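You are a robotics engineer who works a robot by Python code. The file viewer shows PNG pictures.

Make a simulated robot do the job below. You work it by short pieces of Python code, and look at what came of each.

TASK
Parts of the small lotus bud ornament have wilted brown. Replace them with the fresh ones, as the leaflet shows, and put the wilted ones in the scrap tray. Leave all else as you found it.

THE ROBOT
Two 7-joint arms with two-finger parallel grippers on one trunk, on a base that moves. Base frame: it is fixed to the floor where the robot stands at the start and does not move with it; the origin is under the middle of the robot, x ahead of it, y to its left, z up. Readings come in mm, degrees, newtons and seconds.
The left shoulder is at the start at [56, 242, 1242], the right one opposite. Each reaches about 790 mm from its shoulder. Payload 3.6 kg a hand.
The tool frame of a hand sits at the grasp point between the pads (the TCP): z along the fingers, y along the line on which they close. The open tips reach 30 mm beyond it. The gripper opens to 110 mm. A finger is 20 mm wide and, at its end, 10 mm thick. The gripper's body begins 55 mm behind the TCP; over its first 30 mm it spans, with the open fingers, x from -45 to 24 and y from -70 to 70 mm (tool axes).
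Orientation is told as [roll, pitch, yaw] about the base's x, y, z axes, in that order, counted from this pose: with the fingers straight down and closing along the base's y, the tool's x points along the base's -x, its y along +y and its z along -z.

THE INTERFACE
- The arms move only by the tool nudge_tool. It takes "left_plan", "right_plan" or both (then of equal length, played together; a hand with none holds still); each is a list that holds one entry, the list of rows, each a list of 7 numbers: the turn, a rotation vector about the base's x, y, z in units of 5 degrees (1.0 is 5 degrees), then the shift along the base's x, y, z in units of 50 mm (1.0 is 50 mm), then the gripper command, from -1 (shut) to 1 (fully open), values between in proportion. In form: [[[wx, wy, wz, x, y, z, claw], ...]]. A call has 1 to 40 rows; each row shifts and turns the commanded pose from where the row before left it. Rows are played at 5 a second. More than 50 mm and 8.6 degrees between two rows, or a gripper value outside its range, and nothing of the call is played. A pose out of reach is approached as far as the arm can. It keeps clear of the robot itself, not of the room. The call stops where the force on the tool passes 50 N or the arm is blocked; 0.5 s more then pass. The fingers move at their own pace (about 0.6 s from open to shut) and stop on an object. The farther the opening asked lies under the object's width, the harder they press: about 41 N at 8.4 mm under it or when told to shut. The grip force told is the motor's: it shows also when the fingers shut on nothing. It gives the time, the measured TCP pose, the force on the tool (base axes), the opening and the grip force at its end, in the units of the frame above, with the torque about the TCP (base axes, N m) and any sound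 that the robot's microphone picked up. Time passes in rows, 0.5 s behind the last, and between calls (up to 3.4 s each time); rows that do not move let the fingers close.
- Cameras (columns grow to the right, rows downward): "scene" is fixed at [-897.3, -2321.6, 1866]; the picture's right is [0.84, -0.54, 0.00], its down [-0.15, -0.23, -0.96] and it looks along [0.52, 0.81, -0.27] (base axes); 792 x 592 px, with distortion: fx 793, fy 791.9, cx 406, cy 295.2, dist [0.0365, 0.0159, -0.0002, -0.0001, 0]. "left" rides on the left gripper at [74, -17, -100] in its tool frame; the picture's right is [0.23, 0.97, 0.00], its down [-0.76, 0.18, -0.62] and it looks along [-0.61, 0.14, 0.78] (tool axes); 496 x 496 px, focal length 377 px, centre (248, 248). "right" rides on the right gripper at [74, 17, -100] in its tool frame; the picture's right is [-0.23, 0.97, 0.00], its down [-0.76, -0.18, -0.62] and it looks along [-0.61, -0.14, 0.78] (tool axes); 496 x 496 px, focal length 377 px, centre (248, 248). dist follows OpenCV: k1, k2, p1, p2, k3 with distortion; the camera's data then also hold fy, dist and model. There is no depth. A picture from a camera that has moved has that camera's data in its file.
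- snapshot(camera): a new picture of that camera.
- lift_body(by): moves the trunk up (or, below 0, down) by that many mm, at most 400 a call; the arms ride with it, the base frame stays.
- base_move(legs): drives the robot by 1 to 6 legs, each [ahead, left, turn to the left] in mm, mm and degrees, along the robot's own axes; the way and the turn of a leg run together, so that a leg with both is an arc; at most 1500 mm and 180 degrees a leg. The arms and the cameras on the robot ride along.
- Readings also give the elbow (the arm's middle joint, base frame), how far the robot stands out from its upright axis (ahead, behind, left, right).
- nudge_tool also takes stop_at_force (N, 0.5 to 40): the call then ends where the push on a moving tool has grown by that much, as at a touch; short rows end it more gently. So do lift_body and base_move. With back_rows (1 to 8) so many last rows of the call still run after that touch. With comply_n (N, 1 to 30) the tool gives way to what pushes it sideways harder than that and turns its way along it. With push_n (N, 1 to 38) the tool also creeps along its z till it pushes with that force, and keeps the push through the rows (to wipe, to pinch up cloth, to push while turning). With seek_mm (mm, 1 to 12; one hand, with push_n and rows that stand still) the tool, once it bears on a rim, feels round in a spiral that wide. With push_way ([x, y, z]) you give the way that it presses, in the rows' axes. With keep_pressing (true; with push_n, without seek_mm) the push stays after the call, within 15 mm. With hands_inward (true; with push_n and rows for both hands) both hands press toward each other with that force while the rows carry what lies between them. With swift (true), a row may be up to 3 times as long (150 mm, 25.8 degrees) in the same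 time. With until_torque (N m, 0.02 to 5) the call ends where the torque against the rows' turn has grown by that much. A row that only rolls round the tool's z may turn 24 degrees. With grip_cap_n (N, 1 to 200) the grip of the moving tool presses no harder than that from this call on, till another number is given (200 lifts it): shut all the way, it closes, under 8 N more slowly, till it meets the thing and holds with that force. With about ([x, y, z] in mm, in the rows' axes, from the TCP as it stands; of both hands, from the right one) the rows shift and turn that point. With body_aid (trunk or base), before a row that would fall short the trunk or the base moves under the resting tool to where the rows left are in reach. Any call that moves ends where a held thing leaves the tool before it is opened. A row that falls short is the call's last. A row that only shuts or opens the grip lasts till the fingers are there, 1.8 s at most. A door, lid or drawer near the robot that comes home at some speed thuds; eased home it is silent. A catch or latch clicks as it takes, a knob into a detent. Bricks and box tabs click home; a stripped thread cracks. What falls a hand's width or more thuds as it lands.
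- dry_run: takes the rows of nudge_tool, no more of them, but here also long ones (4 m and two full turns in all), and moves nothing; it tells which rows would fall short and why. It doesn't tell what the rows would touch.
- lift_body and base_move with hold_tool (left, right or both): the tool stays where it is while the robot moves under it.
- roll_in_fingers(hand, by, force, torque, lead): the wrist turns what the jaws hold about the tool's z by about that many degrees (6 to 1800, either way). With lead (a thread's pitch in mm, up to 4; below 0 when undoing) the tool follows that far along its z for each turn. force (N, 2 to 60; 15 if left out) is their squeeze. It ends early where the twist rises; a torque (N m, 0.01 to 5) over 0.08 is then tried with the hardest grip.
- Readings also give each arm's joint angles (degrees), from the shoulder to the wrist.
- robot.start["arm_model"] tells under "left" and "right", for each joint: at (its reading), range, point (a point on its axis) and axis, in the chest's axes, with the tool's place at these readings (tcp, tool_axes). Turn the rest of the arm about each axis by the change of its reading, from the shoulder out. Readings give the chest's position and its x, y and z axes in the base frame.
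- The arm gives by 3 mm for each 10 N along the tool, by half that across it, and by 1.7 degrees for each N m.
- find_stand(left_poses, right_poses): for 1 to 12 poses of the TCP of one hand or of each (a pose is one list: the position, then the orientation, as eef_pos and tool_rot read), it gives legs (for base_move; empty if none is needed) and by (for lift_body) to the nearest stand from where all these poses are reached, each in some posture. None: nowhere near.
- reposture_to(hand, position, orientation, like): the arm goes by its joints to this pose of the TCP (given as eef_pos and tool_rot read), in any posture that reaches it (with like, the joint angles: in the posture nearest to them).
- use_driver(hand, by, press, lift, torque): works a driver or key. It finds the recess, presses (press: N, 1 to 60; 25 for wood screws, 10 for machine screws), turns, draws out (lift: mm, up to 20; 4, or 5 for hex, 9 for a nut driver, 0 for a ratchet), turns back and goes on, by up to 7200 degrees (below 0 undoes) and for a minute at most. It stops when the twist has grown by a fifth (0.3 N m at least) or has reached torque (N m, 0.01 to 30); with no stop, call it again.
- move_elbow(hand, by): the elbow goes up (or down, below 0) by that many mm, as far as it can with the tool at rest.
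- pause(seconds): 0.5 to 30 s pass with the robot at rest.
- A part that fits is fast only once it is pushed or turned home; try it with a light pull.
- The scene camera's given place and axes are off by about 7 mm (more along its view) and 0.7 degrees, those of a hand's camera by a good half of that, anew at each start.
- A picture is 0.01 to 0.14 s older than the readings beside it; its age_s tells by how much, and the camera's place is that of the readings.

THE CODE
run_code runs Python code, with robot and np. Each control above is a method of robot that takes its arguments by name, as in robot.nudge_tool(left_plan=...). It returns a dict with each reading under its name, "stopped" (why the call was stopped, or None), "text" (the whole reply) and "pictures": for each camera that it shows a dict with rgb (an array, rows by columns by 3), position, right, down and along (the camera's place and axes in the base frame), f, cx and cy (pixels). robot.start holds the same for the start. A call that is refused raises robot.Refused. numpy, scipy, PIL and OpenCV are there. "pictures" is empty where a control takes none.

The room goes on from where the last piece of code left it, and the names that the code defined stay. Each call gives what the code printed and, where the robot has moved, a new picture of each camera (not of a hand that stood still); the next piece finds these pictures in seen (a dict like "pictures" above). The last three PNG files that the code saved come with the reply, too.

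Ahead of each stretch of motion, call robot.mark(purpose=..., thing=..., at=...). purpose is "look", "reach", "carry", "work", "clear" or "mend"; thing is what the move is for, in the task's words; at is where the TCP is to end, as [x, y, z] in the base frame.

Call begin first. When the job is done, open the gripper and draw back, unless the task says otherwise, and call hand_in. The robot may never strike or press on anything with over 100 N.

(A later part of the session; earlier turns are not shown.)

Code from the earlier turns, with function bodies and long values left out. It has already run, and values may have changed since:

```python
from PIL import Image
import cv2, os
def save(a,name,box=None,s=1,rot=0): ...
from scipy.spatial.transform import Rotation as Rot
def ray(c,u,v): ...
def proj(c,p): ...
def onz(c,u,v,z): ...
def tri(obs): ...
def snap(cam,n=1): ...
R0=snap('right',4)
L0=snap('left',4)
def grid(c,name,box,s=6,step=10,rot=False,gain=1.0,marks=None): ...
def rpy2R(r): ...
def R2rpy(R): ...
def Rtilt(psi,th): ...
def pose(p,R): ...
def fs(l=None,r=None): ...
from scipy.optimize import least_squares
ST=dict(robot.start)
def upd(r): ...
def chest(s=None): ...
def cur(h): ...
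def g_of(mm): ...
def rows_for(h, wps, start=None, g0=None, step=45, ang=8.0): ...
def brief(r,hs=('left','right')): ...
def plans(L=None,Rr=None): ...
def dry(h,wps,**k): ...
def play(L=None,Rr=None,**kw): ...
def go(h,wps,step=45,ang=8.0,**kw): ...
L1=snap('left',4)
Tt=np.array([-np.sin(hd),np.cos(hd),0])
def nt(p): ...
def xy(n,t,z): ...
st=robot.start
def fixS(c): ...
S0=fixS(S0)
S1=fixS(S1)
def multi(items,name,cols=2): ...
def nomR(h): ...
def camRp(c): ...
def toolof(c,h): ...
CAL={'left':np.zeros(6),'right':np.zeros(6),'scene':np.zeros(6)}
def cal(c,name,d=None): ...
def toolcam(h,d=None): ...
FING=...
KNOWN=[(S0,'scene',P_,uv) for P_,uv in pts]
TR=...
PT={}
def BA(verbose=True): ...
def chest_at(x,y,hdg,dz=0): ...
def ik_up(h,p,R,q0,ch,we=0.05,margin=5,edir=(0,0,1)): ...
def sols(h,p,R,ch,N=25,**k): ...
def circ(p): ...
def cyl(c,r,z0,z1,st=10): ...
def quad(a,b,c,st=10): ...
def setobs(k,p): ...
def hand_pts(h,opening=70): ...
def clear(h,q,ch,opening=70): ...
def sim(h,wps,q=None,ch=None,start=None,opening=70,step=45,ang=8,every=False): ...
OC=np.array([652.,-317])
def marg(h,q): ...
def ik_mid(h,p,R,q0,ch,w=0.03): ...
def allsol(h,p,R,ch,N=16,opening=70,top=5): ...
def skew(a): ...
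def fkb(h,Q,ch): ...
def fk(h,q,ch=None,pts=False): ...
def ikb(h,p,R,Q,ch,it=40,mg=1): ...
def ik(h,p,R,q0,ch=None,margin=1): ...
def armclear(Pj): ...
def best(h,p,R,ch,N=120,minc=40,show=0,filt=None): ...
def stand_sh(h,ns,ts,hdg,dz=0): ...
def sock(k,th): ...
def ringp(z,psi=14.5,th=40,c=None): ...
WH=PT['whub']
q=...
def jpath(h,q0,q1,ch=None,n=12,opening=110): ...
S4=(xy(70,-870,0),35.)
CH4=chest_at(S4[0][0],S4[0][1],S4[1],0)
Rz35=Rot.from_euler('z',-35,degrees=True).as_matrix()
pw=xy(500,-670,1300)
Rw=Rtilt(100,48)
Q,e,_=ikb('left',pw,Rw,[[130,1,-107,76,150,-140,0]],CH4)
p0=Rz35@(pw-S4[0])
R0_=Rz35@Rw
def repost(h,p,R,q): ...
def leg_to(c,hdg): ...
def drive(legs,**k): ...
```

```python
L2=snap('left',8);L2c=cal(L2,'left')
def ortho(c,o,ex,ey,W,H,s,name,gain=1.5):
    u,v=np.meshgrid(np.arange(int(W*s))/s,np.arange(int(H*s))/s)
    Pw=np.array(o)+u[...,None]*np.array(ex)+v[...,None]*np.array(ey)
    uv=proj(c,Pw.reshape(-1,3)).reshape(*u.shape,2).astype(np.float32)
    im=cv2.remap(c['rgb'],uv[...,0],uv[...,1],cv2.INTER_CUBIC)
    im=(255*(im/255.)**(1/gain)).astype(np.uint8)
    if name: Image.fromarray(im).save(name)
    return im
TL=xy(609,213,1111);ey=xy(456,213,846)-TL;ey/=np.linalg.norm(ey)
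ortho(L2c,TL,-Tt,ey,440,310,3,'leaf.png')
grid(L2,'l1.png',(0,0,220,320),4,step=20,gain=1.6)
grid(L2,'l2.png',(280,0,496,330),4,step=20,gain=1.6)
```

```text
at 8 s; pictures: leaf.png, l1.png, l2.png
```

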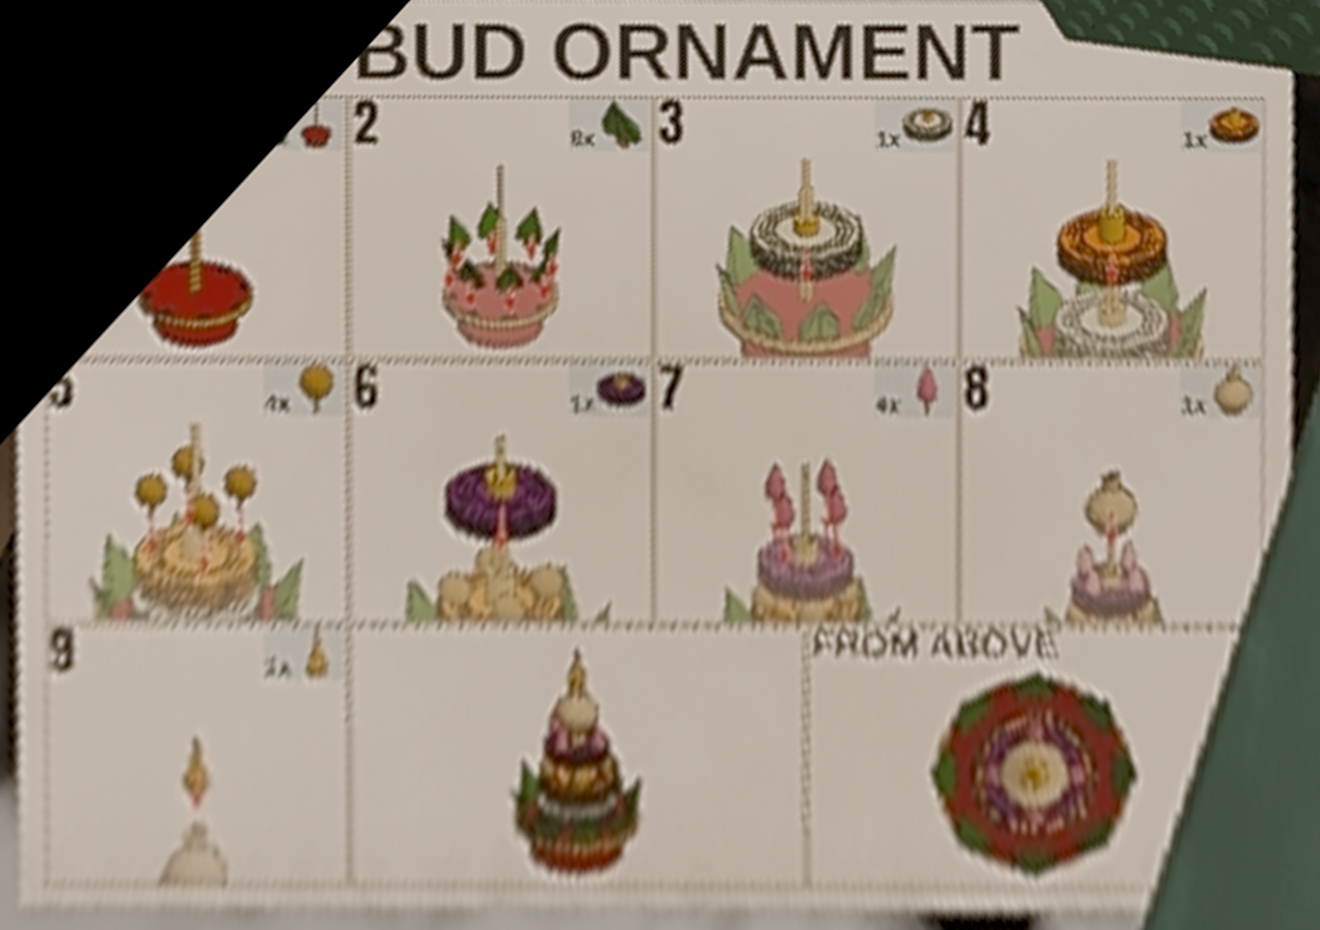

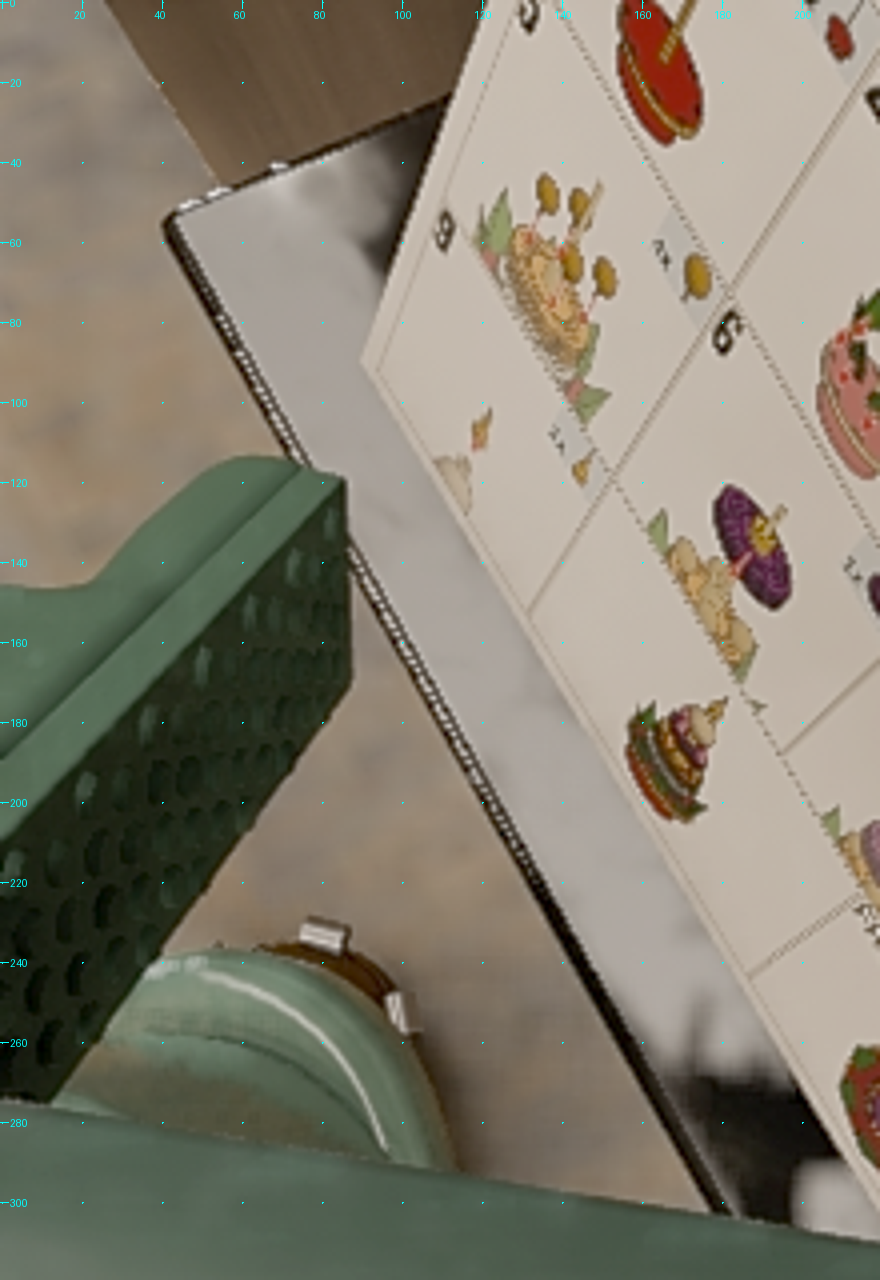

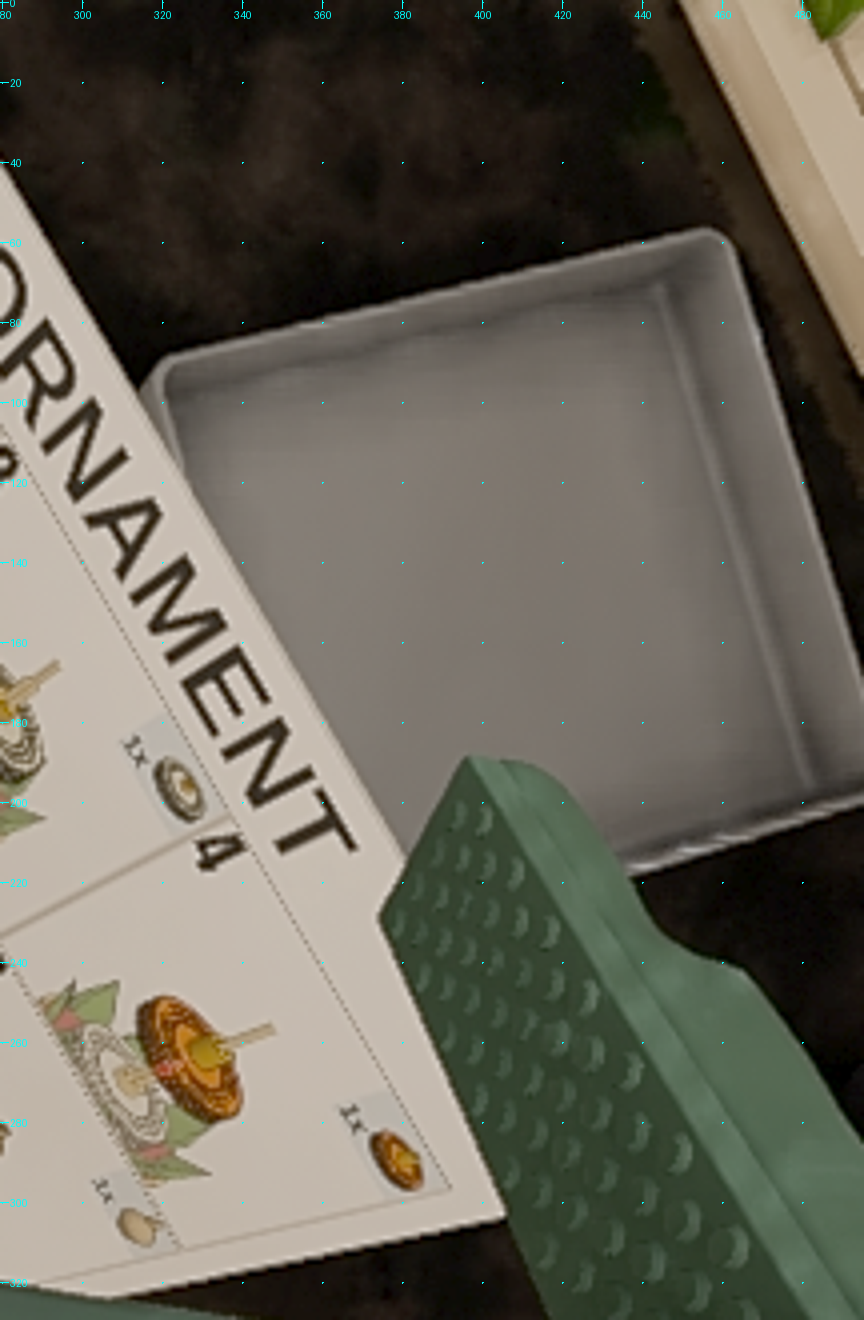

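```python
def avgpose(c,h,pos,rpy):
    p,R=toolof(c,h);R2=rpy2R(rpy);p=(p+np.array(pos))/2;R=Rot.from_matrix([R,R2]).mean().as_matrix()
    p0,Rm=nomR(h);Rc=R@Rm;c['position']=p+R@p0;c['right'],c['down'],c['along']=Rc.T;c['tp']=p;c['tR']=R;return c
avgpose(L0,'left',st['left_eef_pos'],st['left_tool_rot']);avgpose(R0,'right',st['right_eef_pos'],st['right_tool_rot'])
avgpose(L1,'left',[613.3,137.2,1261.3],[0.1,-10.4,10.5]);avgpose(L2,'left',ST['left_eef_pos'],ST['left_tool_rot'])
def snap(cam,n=4):
    L=[]
    for i in range(n):
        r=robot.snapshot(camera=cam);c=r['pictures'][cam];L.append(c['rgb'].astype(float))
    c=dict(c);c['rgb']=np.mean(L,0).round().astype(np.uint8);c['name']=cam
    if cam!='scene': avgpose(c,cam,ST[cam+'_eef_pos'],ST[cam+'_tool_rot']);c['open']=ST[cam+'_opening']
    return c
for k in CAL: CAL[k]=np.r_[CAL[k][:6],0.]
DP={}
def cal(c,name=None,d=None,dp=None):
    raw=c.get('raw',c);name=name or raw['name'];d=CAL[name] if d is None else d
    dp=DP.get(id(raw),np.zeros(6)) if dp is None else dp
    Rc,pc=camRp(raw);R=Rc@Rot.from_rotvec(np.radians(d[:3]+dp[:3])).as_matrix()
    o=dict(raw);o['raw']=raw;o['name']=name;o['position']=pc+Rc@(d[3:6]+dp[3:]);o['right'],o['down'],o['along']=R.T;o['f']=raw['f']*(1+d[6]/100)
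    if name=='scene': o['cx']=406.;o['cy']=295.2;o['fy']=raw['fy']*(1+d[6]/100)
    return o
for c,n in((L0,'left'),(L1,'left'),(L2,'left'),(R0,'right'),(S0,'scene'),(S1,'scene')): c['name']=n
def toolcam(h,d=None):
    p0,Rm=nomR(h);return cal(dict(position=p0,right=Rm[:,0],down=Rm[:,1],along=Rm[:,2],f=377.,cx=248.,cy=248.),h,d,np.zeros(6))
from scipy.sparse import lil_matrix
def BA(verbose=True,show=None):
    names=list(TR);pics={}
    for n in names:
        for c,k,u,v in TR[n]:
            if k!='scene': pics.setdefault(id(c),c)
    pid=list(pics);o1=23;o2=o1+6*len(pid)
    x0=np.concatenate([CAL['left'],CAL['right'],CAL['scene'],[9.7,30]]+[DP.get(i,np.zeros(6)) for i in pid]+[PT[n] if n in PT else tri([(cal(c,k),u,v) for c,k,u,v in TR[n]])[0] for n in names])
    obs={}
    for i,n in enumerate(names):
        for c,k,u,v in TR[n]: obs.setdefault(id(c),(c,k,[]))[2].append((i,u,v))
    obs={a:(c,k,np.array(l)) for a,(c,k,l) in obs.items()}
    def res(x,detail=False):
        D={'left':x[:7],'right':x[7:14],'scene':x[14:21]};w,zt=x[21:23];X=x[o2:].reshape(-1,3);dp=x[o1:o2].reshape(-1,6);r=[]
        for k in('left','right'): r+=[D[k]/np.array([.35,.35,.35,3,3,6,0.7])]
        r+=[D['scene']/np.array([.5,.5,.5,6,6,12,0.7]),[(w-10)/1.,(zt-30)/0.5],(dp/np.array([.07,.07,.07,.55,.55,.55])).ravel()]
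        for h in FING:
            c=toolcam(h,D[h]);e=proj(c,[[sx*w,y,zt] for (sx,y),uv in FING[h]])-[uv for _,uv in FING[h]];r.append(e.ravel()/0.6)
            if detail: print(h,'finger',np.round(e,1).tolist())
        c=cal(S0,'scene',D['scene'],np.zeros(6));r.append((proj(c,[k[2] for k in KNOWN])-[k[3] for k in KNOWN]).ravel()/0.6)
        E={}
        for a,(c,k,l) in obs.items():
            c2=cal(c,k,D[k],dp[pid.index(a)] if a in pics else np.zeros(6));e=np.atleast_2d(proj(c2,X[l[:,0].astype(int)]))-l[:,1:];r.append(e.ravel()/0.6)
            for i,ee in zip(l[:,0].astype(int),e): E.setdefault(names[i],[]).append(np.round(ee,1).tolist())
        if detail:
            for i,n in enumerate(names):
                if not n.startswith('_') and (show is None or any(n.startswith(s_) for s_ in show)): print(n,X[i],'nt',nt(X[i]),E[n])
        return np.concatenate(r)
    s=least_squares(res,x0,loss='soft_l1',x_scale='jac',max_nfev=30);x=s.x
    CAL['left'],CAL['right'],CAL['scene']=x[:7].copy(),x[7:14].copy(),x[14:21].copy()
    for j,a in enumerate(pid): DP[a]=x[o1+6*j:o1+6*j+6].copy()
    for i,n in enumerate(names): PT[n]=x[o2+3*i:o2+3*i+3].copy()
    if verbose: res(x,True)
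    print({k:np.round(v,2).tolist() for k,v in CAL.items()},x[21:23],round(s.cost,1),len(s.fun))
def planematch(tag,ca,cb,o,ex,ey,W,H,s,mask=None,N=25,win=21,mind=25):
    a,b=cal(ca),cal(cb);A=cv2.cvtColor(ortho(a,o,ex,ey,W,H,s,None),cv2.COLOR_RGB2GRAY);B=cv2.cvtColor(ortho(b,o,ex,ey,W,H,s,None),cv2.COLOR_RGB2GRAY)
    A=cv2.GaussianBlur(A,(0,0),1.5);B=cv2.GaussianBlur(B,(0,0),1.5)
    ptsA=cv2.goodFeaturesToTrack(A,N*3,0.03,mind,mask=mask,blockSize=9)[:,0];k=0;sr=int(8*s)
    for x,y in ptsA.astype(int):
        if min(x,y)<win+sr or x>=A.shape[1]-win-sr or y>=A.shape[0]-win-sr: continue
        m=cv2.matchTemplate(B[y-win-sr:y+win+sr+1,x-win-sr:x+win+sr+1],A[y-win:y+win+1,x-win:x+win+1],cv2.TM_CCOEFF_NORMED)
        j,i=np.unravel_index(m.argmax(),m.shape)
        if m.max()<0.9 or min(i,j)==0 or max(i,j)==2*sr: continue
        dx=i-sr+0.5*(m[j,i-1]-m[j,i+1])/(m[j,i-1]-2*m[j,i]+m[j,i+1]);dy=j-sr+0.5*(m[j-1,i]-m[j+1,i])/(m[j-1,i]-2*m[j,i]+m[j+1,i])
        ua=proj(a,o+x/s*ex+y/s*ey);ub=proj(b,o+(x+dx)/s*ex+(y+dy)/s*ey)
        TR[f'_{tag}{k}']=[(ca,ca['name'],*ua),(cb,cb['name'],*ub)];k+=1
        if k>=N: break
    print('matched',k)
planematch('lf',L0,L2,TL-Tt*100,-Tt,ey,350,320,2,N=16)
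TR['leafletTR']=[(S0,'scene',422.8,288.3),(L2,'left',406.5,304)]
TR['leafletBL']=[(S0,'scene',314,344),(L2,'left',89.5,89.5)]
TR['trayFL']=[(L1,'left',240,212),(L2,'left',459.5,57.5),(S0,'scene',444,315.5)]
TR['trayNL']=[(L1,'left',313,76),(L2,'left',320.5,89.5)]
BA()
L2c=cal(L2)
for u,v in[(40,55),(85,135),(178,303)]: print('edge',nt(onz(L2c,u,v,846)))
for u,v,z in[(80,229,60),(103,252,60),(93,240,60),(80,229,100),(103,252,100),(113,291,30),(60,237,180),(85,247,180)]:
    p=onz(L2c,u,v,z);print('base',p,np.hypot(*p[:2]),np.degrees(np.arctan2(p[1],p[0])))
```

```text
matched 16
left finger [[0.1, -0.1], [-0.2, 0.7], [0.0, -0.1], [-0.0, -0.3]]
right finger [[-0.1, -0.3], [0.1, 0.1], [-0.1, 0.8], [0.2, -0.5]]
A [986.  465.2 930.5] nt [1077.5  166.   930.5] [[0.1, -0.0], [0.0, -0.0]]
B [1009.2  349.7  930.8] nt [1067.    48.7  930.8] [[-0.0, 0.0], [-0.0, 0.0]]
C [1079.6  363.3  934.9] nt [1138.3   41.7  934.9] [[0.1, -0.1], [0.0, -0.0]]
AbR [1006.3  443.5  868.5] nt [1090.9  139.5  868.5] [[-0.3, 0.2], [-0.1, 0.1]]
BbR [1031.9  329.8  867.8] nt [1083.1   23.1  867.8] [[-0.4, 0.3], [-0.1, 0.2]]
BbL [1018.   374.9  869.9] nt [1082.6   70.3  869.9] [[0.2, -0.1], [0.1, -0.1]]
CbL [1089.6  390.   871.3] nt [1155.5   64.5  871.3] [[0.2, -0.1], [0.1, -0.1]]
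blkFL [1104.6  522.6  872.1] nt [1207.5  187.4  872.1] [[0.1, -0.1], [0.0, -0.1]]
whub [ 708.3 -631.9  893.8] nt [ 499.7 -807.   893.8] [[-0.1, 0.1], [-0.0, 0.1]]
tip-119 [ 591.5 -414.4  982.5] nt [ 449.5 -565.3  982.5] [[-0.2, 0.2], [-0.0, 0.1]]
tip151 [ 558.5 -260.9  980.4] nt [ 461.4 -408.8  980.4] [[-0.2, 0.1], [-0.0, 0.1]]
tip196 [ 547.2 -346.7  979.3] nt [ 426.2 -487.9  979.3] [[0.2, -0.2], [0.0, -0.1]]
leafletBR [500.  -77.3 847.3] nt [ 457.5 -216.1  847.3] [[0.3, -0.1], [0.1, -0.1]]
leafletTR [ 621.2  -34.1 1113.7] nt [ 586.  -209.1 1113.7] [[-5.0, 0.5], [0.2, 0.0]]
leafletBL [379.3 329.5 846.3] nt [457.2 208.2 846.3] [[0.1, 0.0], [-0.0, -0.0]]
trayFL [944.5 252.2 886. ] nt [977.3 -26.5 886. ] [[0.5, -0.4], [0.5, -0.1], [0.1, 0.2]]
trayNL [690.3 235.3 916.3] nt [728.7  29.6 916.3] [[-0.0, 0.0], [-0.0, -0.0]]
{'left': [-0.13, 0.09, -0.39, 1.34, 3.11, 12.23, 0.02], 'right': [-0.31, -0.0, 0.55, 2.76, -0.76, -4.71, -0.25], 'scene': [0.14, 0.18, 0.44, -1.3, 1.92, 2.57, 0.23]} [ 9.7 29.9] 18.8 205
edge [423.1 282.8 846. ]
edge [417.7 153.5 846. ]
edge [ 404.2 -123.8  846. ]
base [126.4 260.5  60. ] 289.60599591981173 64.11379378433786
base [179.6 165.4  60. ] 244.11370731721527 42.644453459414024
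base [158.1 213.5  60. ] 265.6725031891575 53.4920516480293
base [136.1 254.2 100. ] 288.3488381084065 61.825920326814206
base [187.7 161.8 100. ] 247.82751975825525 40.76683306516255
base [172.3  27.   30. ] 174.38017966582998 8.906880465944335
base [ 93.1 231.9 180. ] 249.89509833872276 68.13458974855739
base [156.2 183.5 180. ] 240.93812818921145 49.592509023682965
at 8 s; pictures: none, as the robot has not moved
```

```python
for k in('leafletTR','trayNL'): TR.pop(k);PT.pop(k)
robot.mark(purpose='reach',thing='wilted leaf on the right of the ornament',at=[float(a) for a in pw])
r=drive([leg_to(S4[0],S4[1])])
L3=snap('left',6);R3=snap('right',6);S3=snap('scene',4)
grid(L3,'l1.png',(0,0,496,340),2.6,step=20,gain=1.5)
grid(R3,'r1.png',(0,0,496,340),2.6,step=20,gain=1.3,rot=True)
```

```text
t 13.9 stopped None
left [674.9, -517.1, 1298.6] [-0.2, 42.1, -80.9] F [0.8, 0.1, 0.2] T [0.04, 0.04, -0.02] open 110.1 grip 0.2 q [ 145.   -6. -119.   75.  163. -134.   -6.] elb [429.8, -525.5, 1468.1]
right [800.0, -980.9, 1238.2] [0.1, 0.1, 34.7] F [0.4, 0.1, -0.6] T [0.01, 0.02, 0.0] open 109.7 grip 0.0 q [ 20. 138.  -7. 119. 164. -92.  42.] elb [594.9, -1185.9, 1471.8]
base [318.0, -827.2, 34.7] nt [  70.  -883.5    0. ] [543.0, 271.0, 300.0, 526.0] [346.8, -807.4, 1243.0]
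at 14 s; pictures: scene, right, left, l1.png, r1.png
```

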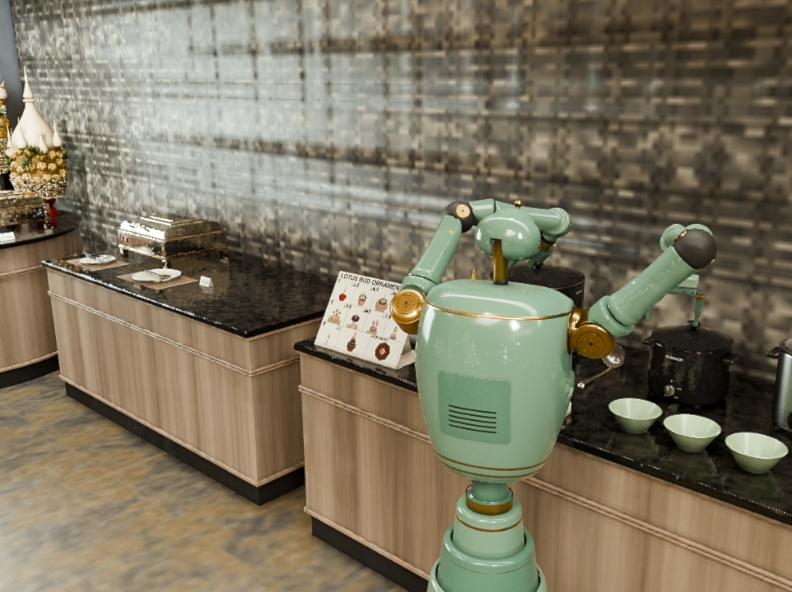

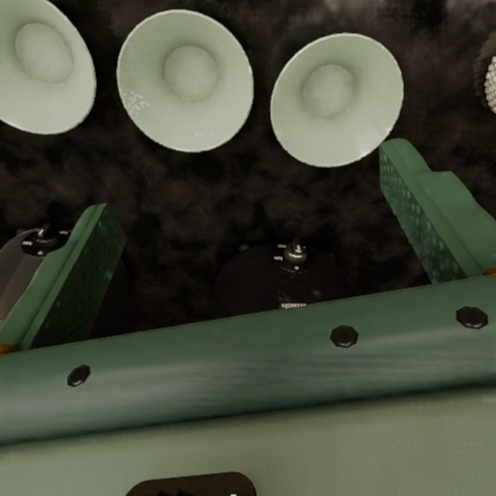

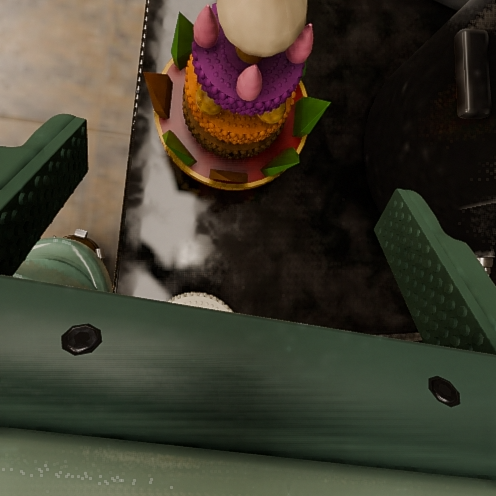

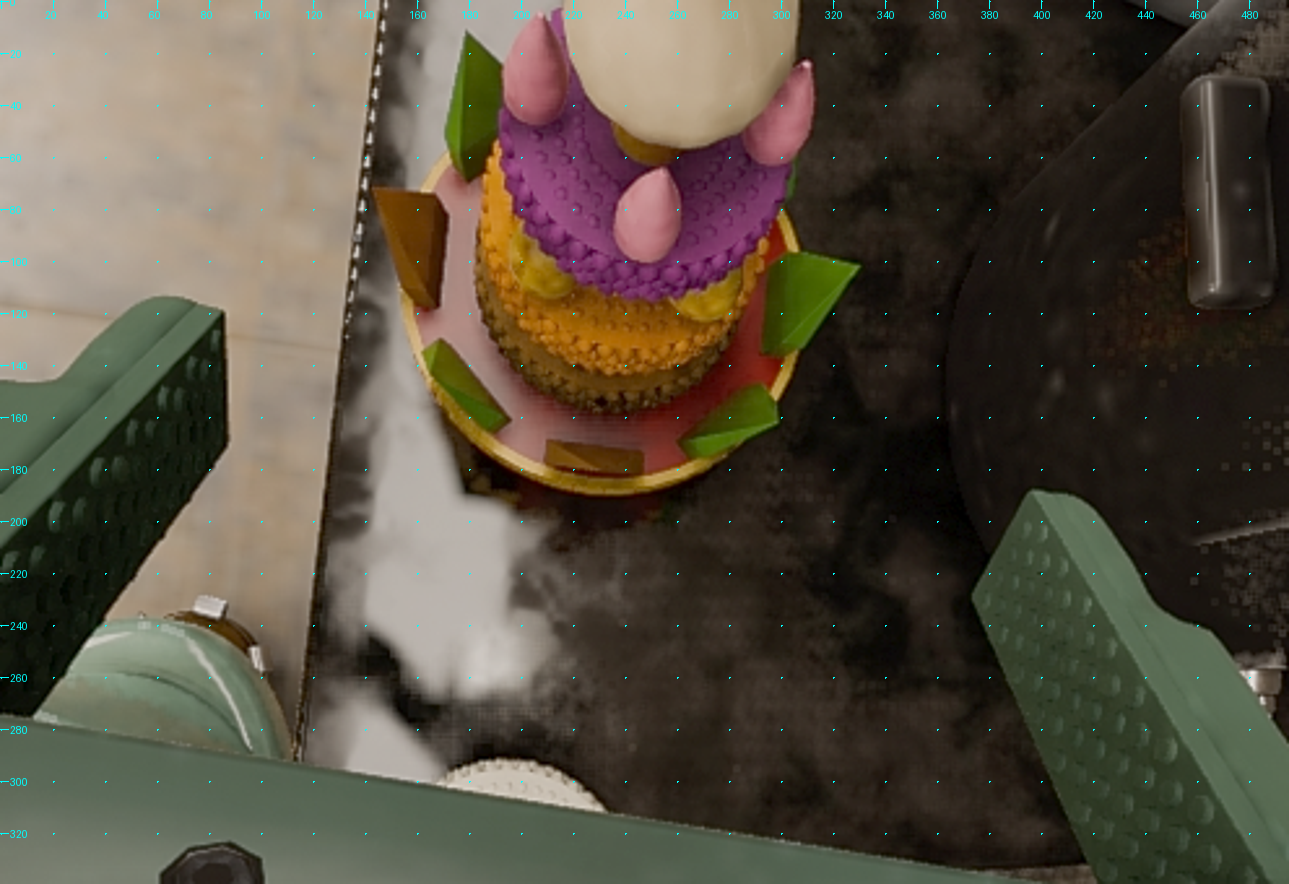

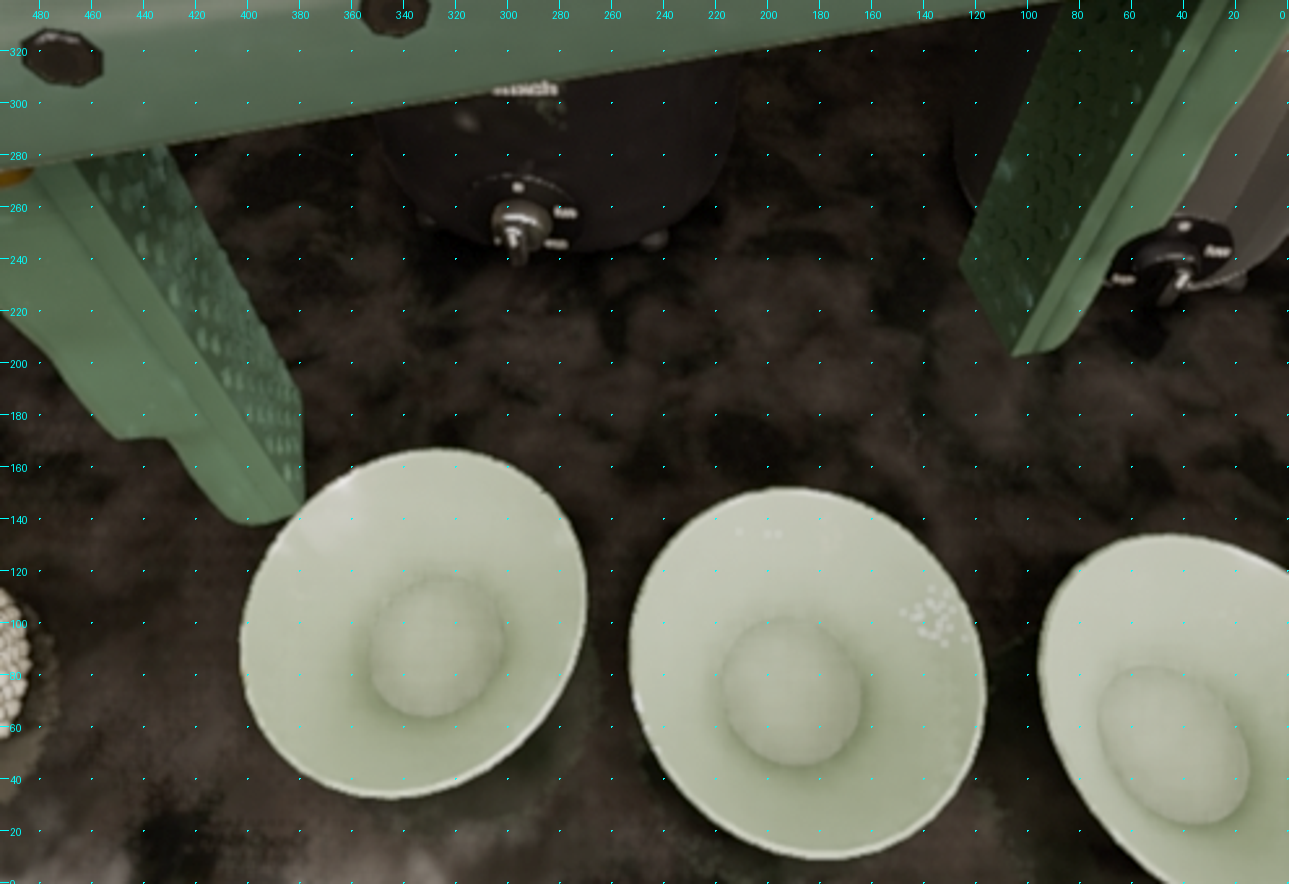

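```python
grid(L3,'l1.png',(135,0,340,200),6.5,step=10,gain=1.7)
grid(R0,'r1.png',(275,205,430,320),8,step=10,gain=1.5)
grid(S0,'s1.png',(435,300,515,380),14,step=5,gain=1.2)
```

```text
at 14 s; pictures: l1.png, r1.png, s1.png
```

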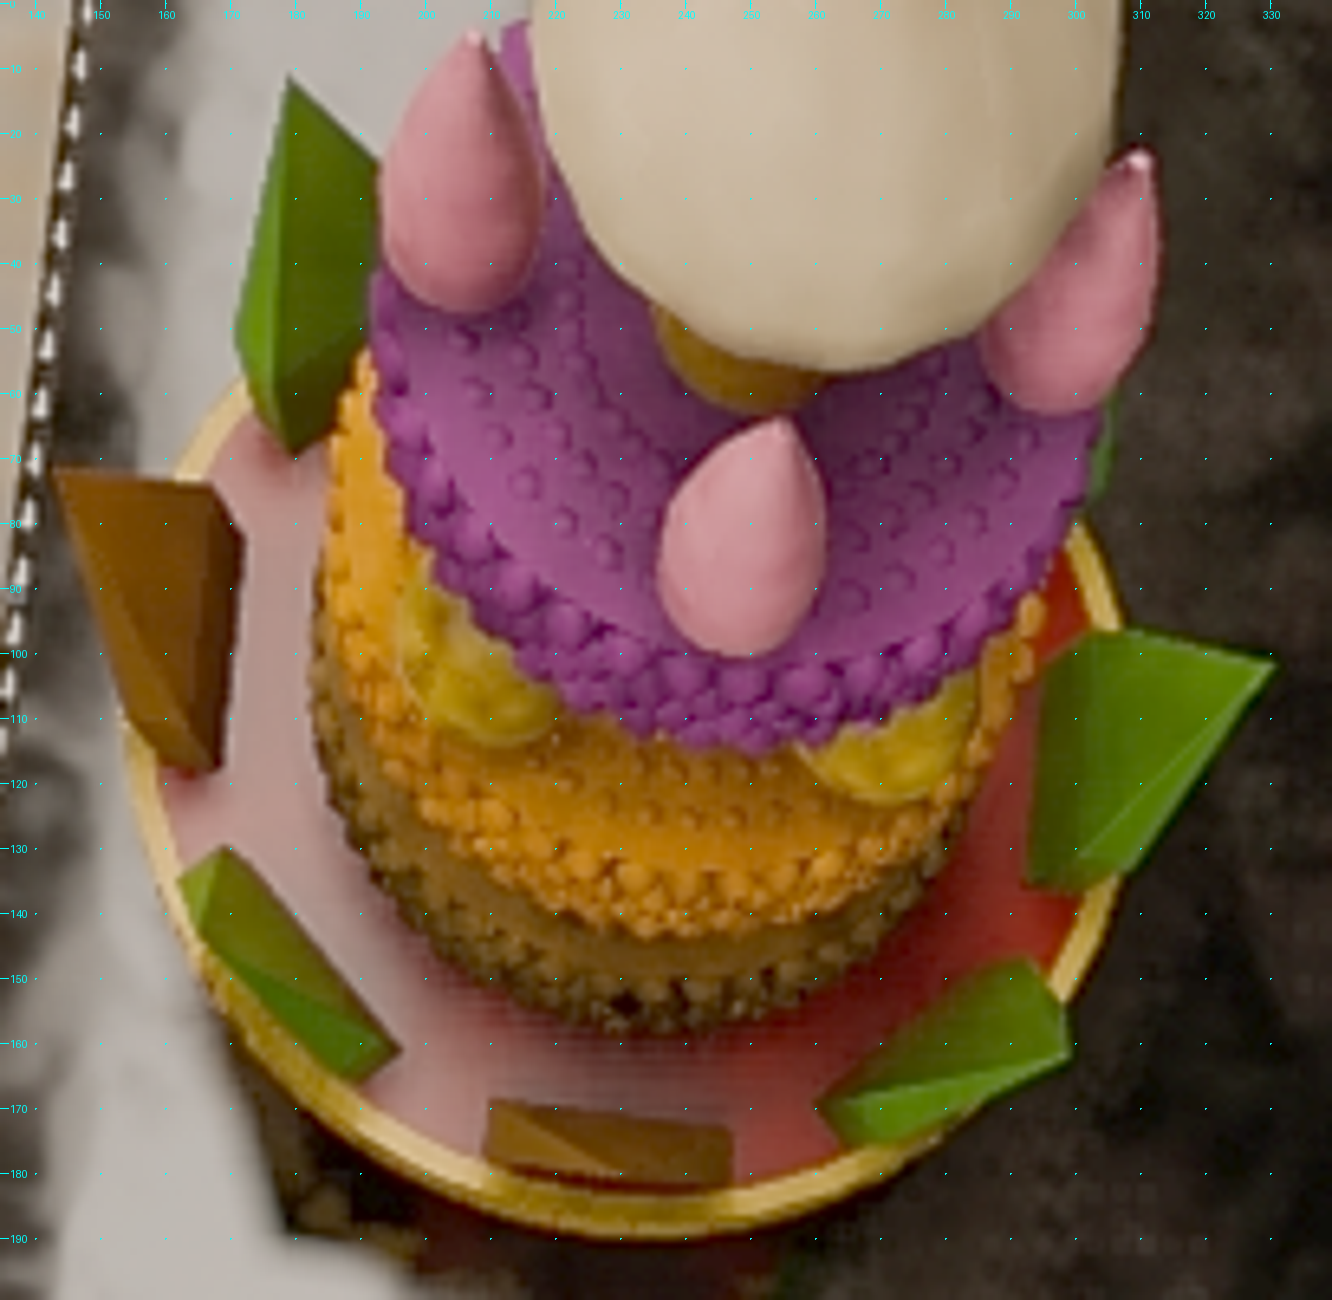

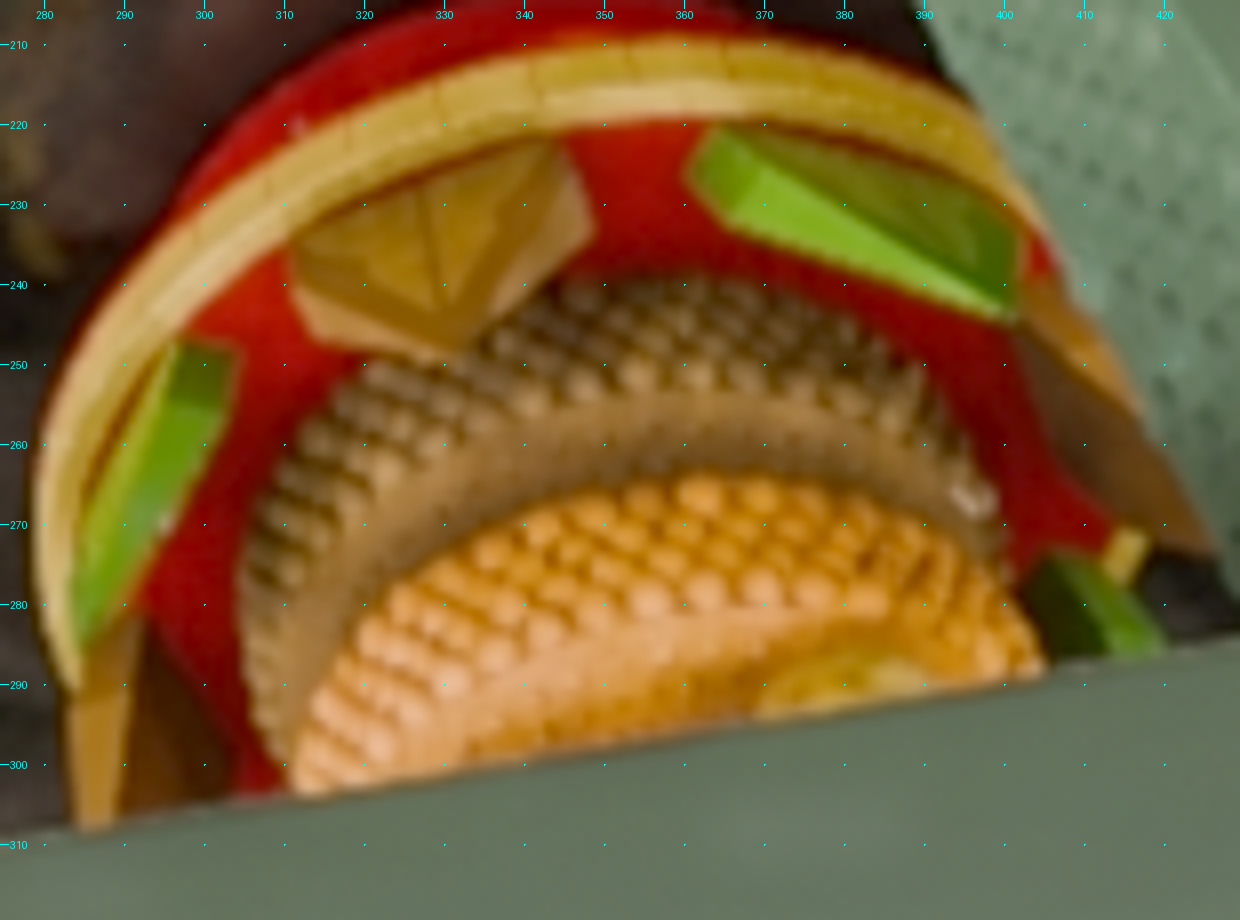

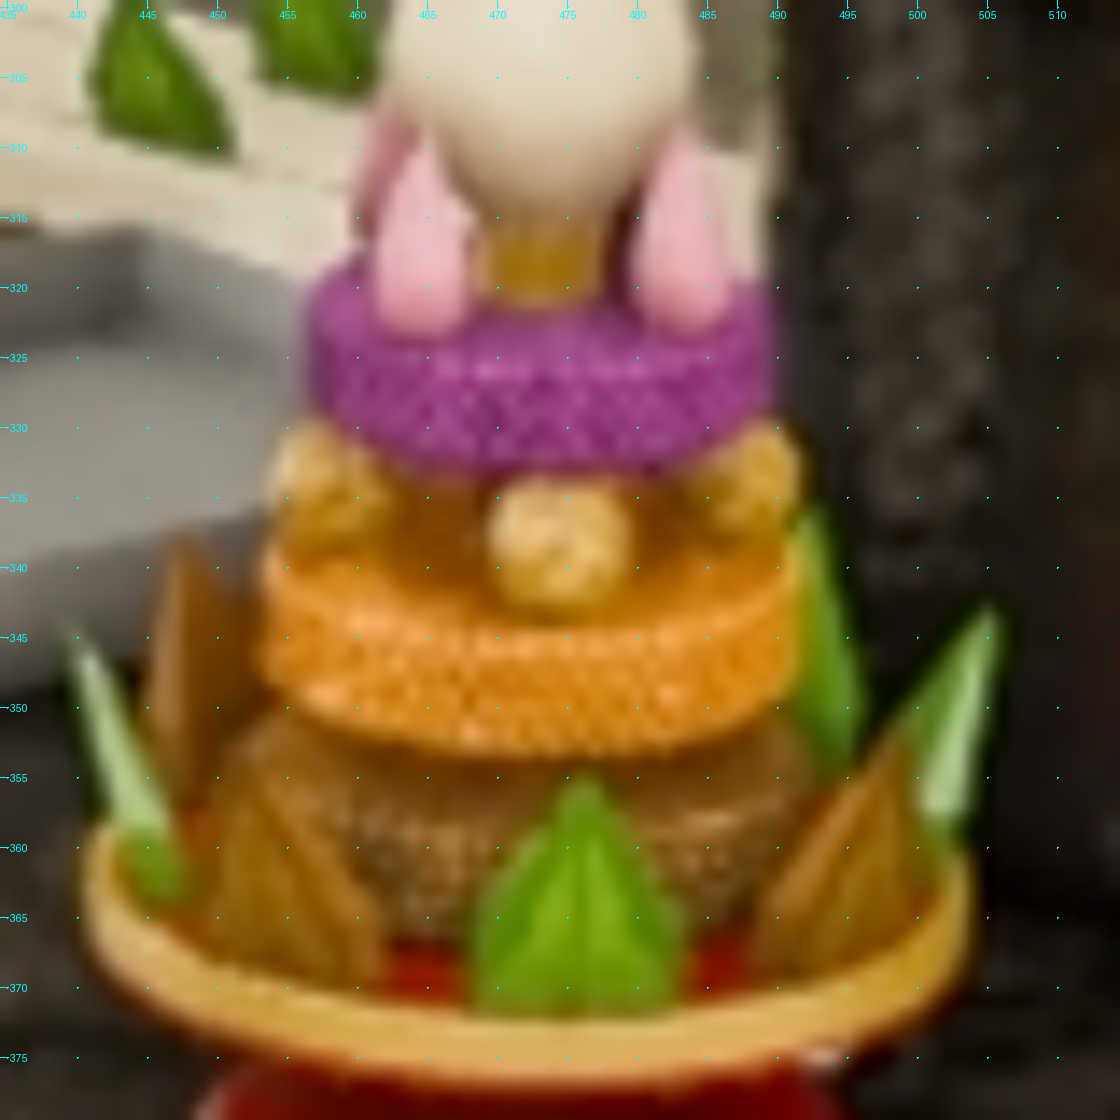

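```python
TR['tip151'].append((L3,'left',179,11));TR['tip196'].append((L3,'left',142.3,71.3));TR['tip-119'].append((L3,'left',164.5,143.5))
TR['tip16']=[(S0,'scene',492.3,335),(L3,'left',331,101.5)];TR['tip331']=[(S0,'scene',505.3,342.3),(L3,'left',299.3,161)];TR['tip286']=[(S0,'scene',499,350.5),(L3,'left',230,179.7)]
TR['tip61']=[(L0,'left',54.5,261)];TR.pop('tip61')
TR['budF']=[(S0,'scene',464.8,308.5),(L3,'left',207.3,4.5)];TR['budR']=[(S0,'scene',483.3,308),(L3,'left',254.7,64)]
BA(show=['tip','bud','whub'])
def leafv(sh,v):
    r0i,r0o,w0,h1,r1i,r1o,w1,rt,ht=sh
    if v=='t': return np.array([rt,0,ht])
    lv,io,s=v
    return np.array([{'bi':r0i,'bo':r0o,'mi':r1i,'mo':r1o}[lv+io],(w0 if lv=='b' else w1)*(1 if s=='+' else -1),0 if lv=='b' else h1])
def leafw(g,k,v):
    a=np.radians(g[3]+45*k);q=leafv(g[4:],v);return np.array([g[0]+q[0]*np.cos(a)-q[1]*np.sin(a),g[1]+q[0]*np.sin(a)+q[1]*np.cos(a),g[2]+q[2]])
LO=[(L3,4,'t',142.3,71.3),(L3,4,'mi-',167.3,74.3),(L3,4,'bi-',172.3,82),(L3,4,'mi+',164.8,115.5),(L3,4,'bi+',168.5,117.5),
(L3,0,'t',331,101.5),(L3,0,'mi+',302.5,96.7),(L3,0,'bi+',295,101.5),(L3,0,'bi-',292.5,135),(L3,0,'mi-',300,133.5),(L3,0,'mo-',308,134),(L3,0,'bo-',300,136.5),
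(L3,6,'mi-',209.5,168.7),(L3,6,'mo-',208.5,178.5),(L3,6,'mi+',247.3,173),(L3,6,'mo+',247.3,182),(L3,6,'t',230,179.7),
(L3,5,'t',164.5,143.5),(L3,5,'mi-',169,129.5),(L3,5,'mo-',162,134.5),(L3,5,'mi+',196.3,161),(L3,5,'mo+',189.3,166),
(L3,7,'t',299.3,161),(L3,7,'mi-',260,169.5),(L3,7,'mi+',293,147.3),(L3,3,'t',179,11),(L3,3,'mi+',177.7,57.5),(L3,3,'mo+',170.3,51),(L3,3,'bi+',179.5,69.5),
(R0,4,'t',330.5,249.5),(R0,4,'mi+',314,247),(R0,4,'mi-',349,233.5),(R0,3,'t',402,244.5),(R0,5,'t',284,286),(R0,3,'bi+',360,226),(R0,3,'bo+',364.5,220),(R0,5,'bi-',304.5,249),(R0,5,'bo-',296.5,247),
(L0,1,'t',54.5,261),(S0,5,'t',476.3,355),(S0,3,'t',439.5,343.7),(S0,7,'t',505.3,342.3),(S0,0,'t',492.3,335),(S0,2,'t',447.5,337),(S0,5,'bo-',468.5,372),(S0,5,'bo+',483,372)]
G=np.array([652,-317,920,15,85,96,23,22,90,101,25,108,62.])
def fitG(LO,G):
    cs={id(c):cal(c) for c,*_ in LO}
    s=least_squares(lambda g:np.concatenate([proj(cs[id(c)],leafw(g,k,v))-[a,b] for c,k,v,a,b in LO]),G,loss='soft_l1')
    print(np.round(s.x,2).tolist(),nt(s.x[:3]),'rms',np.sqrt(np.mean(s.fun**2)),[(LO[i//2][1:3],round(s.fun[i],1)) for i in np.where(abs(s.fun)>1.3)[0]]);return s.x
G=fitG(LO,G)
```

```text
left finger [[0.1, -0.0], [-0.2, 0.7], [0.1, -0.2], [-0.0, -0.3]]
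right finger [[-0.2, -0.4], [0.0, 0.0], [-0.1, 0.9], [0.3, -0.3]]
whub [ 705.2 -631.2  894.7] nt [ 496.9 -805.5  894.7] [[-0.1, 0.1], [-0.0, 0.1]]
tip-119 [ 590.4 -414.6  982.2] nt [ 448.3 -565.2  982.2] [[0.0, 0.6], [0.2, 0.2], [-0.2, 0.1]]
tip151 [ 553.5 -263.8  983.8] nt [ 455.8 -410.1  983.8] [[-0.6, -0.1], [-0.4, -0.1], [0.2, -0.2]]
tip196 [ 540.8 -348.   985.2] nt [ 419.7 -487.2  985.2] [[-0.8, -1.2], [0.1, -0.1], [0.0, 0.3]]
tip16 [ 754.9 -293.7  986.8] nt [ 640.4 -496.   986.8] [[0.2, 0.1], [-0.0, -0.1]]
tip331 [ 742.  -376.7  986.8] nt [ 604.5 -571.9  986.8] [[-0.1, -0.0], [0.0, 0.0]]
tip286 [ 673.3 -427.4  986.7] nt [ 524.2 -601.   986.7] [[-0.2, -0.0], [0.0, 0.1]]
budF [ 606.1 -333.1 1116.4] nt [ 486.5 -491.6 1116.4] [[0.3, 0.2], [-0.0, -0.1]]
budR [ 657.5 -363.9 1117.3] nt [ 527.1 -535.6 1117.3] [[0.1, 0.1], [-0.0, -0.0]]
{'left': [-0.13, 0.1, -0.38, 1.3, 3.09, 12.24, 0.06], 'right': [-0.19, -0.12, 0.48, 3.12, -0.5, -5.0, 0.04], 'scene': [0.18, 0.19, 0.61, -1.82, 3.33, 5.19, 0.51]} [ 9.7 30. ] 14.8 229
[647.92, -320.76, 921.32, 14.19, 82.78, 94.09, 23.64, 17.69, 87.36, 99.02, 24.79, 110.2, 64.27] [ 530.1 -491.6  921.3] rms 0.8530790564703079 [((4, 'mi+'), np.float64(-2.8)), ((5, 'mi+'), np.float64(-1.8)), ((5, 'mo+'), np.float64(-2.1)), ((7, 'mi-'), np.float64(3.7)), ((3, 'mi+'), np.float64(-1.5)), ((3, 'mi+'), np.float64(2.8)), ((3, 'mo+'), np.float64(1.8)), ((5, 't'), np.float64(1.7)), ((1, 't'), np.float64(-1.6))]
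at 14 s; pictures: none, as the robot has not moved
```

```python
OC=G[:2].copy()
setobs('stack',np.vstack([cyl(OC,70,920,950),cyl(OC,64,965,1030),cyl(OC,56,1035,1112),cyl(OC,37,1100,1155),cyl(OC,15,1150,1200),cyl(OC,5,1195,1252)]))
GC=np.array([-1,0,22.])   # contact point in the tool frame
def leafgrasp(k,th,g=None):
    g=G if g is None else g
    a=np.radians(g[3]+45*k);c=np.array([g[0]+93.2*np.cos(a),g[1]+93.2*np.sin(a),g[2]+19.5]);R=Rtilt(np.degrees(a)+180,th);return c-R@GC,R
pg,Rg=leafgrasp(6,45);pre=pg-55*Rg[:,2];print(pg,pre,nt(pre))
wps=[(pre,Rg,g_of(61))]
sim('left',wps+[(pg,None,None)],opening=61);dry('left',wps+[(pg,None,None)])
```

```text
[ 674.4 -425.5  957.1] [ 683.9 -463.2  996. ] [ 524.2 -638.4  996. ]
7 rows q [ 109.   -7. -131.   78.  126. -111.    5.] err 0.0 E [ 353. -598. 1291.] {'stack': (64, 'hand')}
2 rows q [ 104.   -2. -133.   77.  117. -107.    3.] err 0.0 E [ 353. -573. 1264.] {'stack': (22, 'hand'), 'counter': (87, 'hand')}
9 rows: every row is in reach
at 14 s; pictures: scene
```

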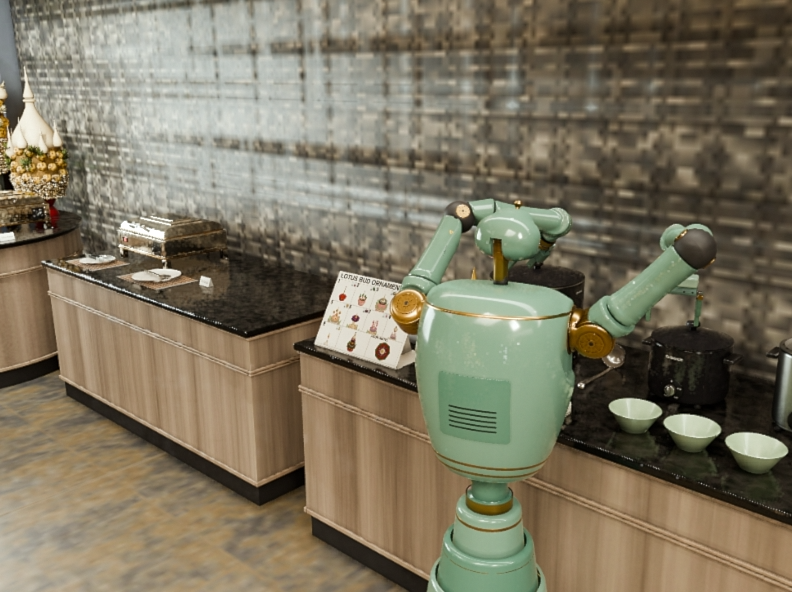

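```python
robot.mark(purpose='reach',thing='wilted leaf on the right of the ornament',at=[float(a) for a in pg])
r=go('left',wps)
L4=snap('left',6)
VS=['t','mi-','mi+','mo-','mo+','bi-','bi+','bo-','bo+']
def gmarks(c,ks,g=None): 
    cc=cal(c);return np.array([proj(cc,leafw(G if g is None else g,k,v)) for k in ks for v in VS])
grid(L4,'l1.png',(60,0,440,300),3.4,step=20,gain=1.6,marks=gmarks(L4,[5,6,7]))
```

```text
t 16.3 stopped None
left [685.6, -463.0, 999.0] [-0.1, 44.7, -75.6] F [-0.5, -0.5, -0.3] T [0.01, 0.03, 0.01] open 61.0 grip 0.2 q [ 108.   -5. -128.   78.  125. -114.    7.] elb [505.1, -466.7, 1289.7]
  > left joints allow a turn about the tool's z of: [200.0, -170.0]
at 16 s; pictures: scene, left, l1.png
```

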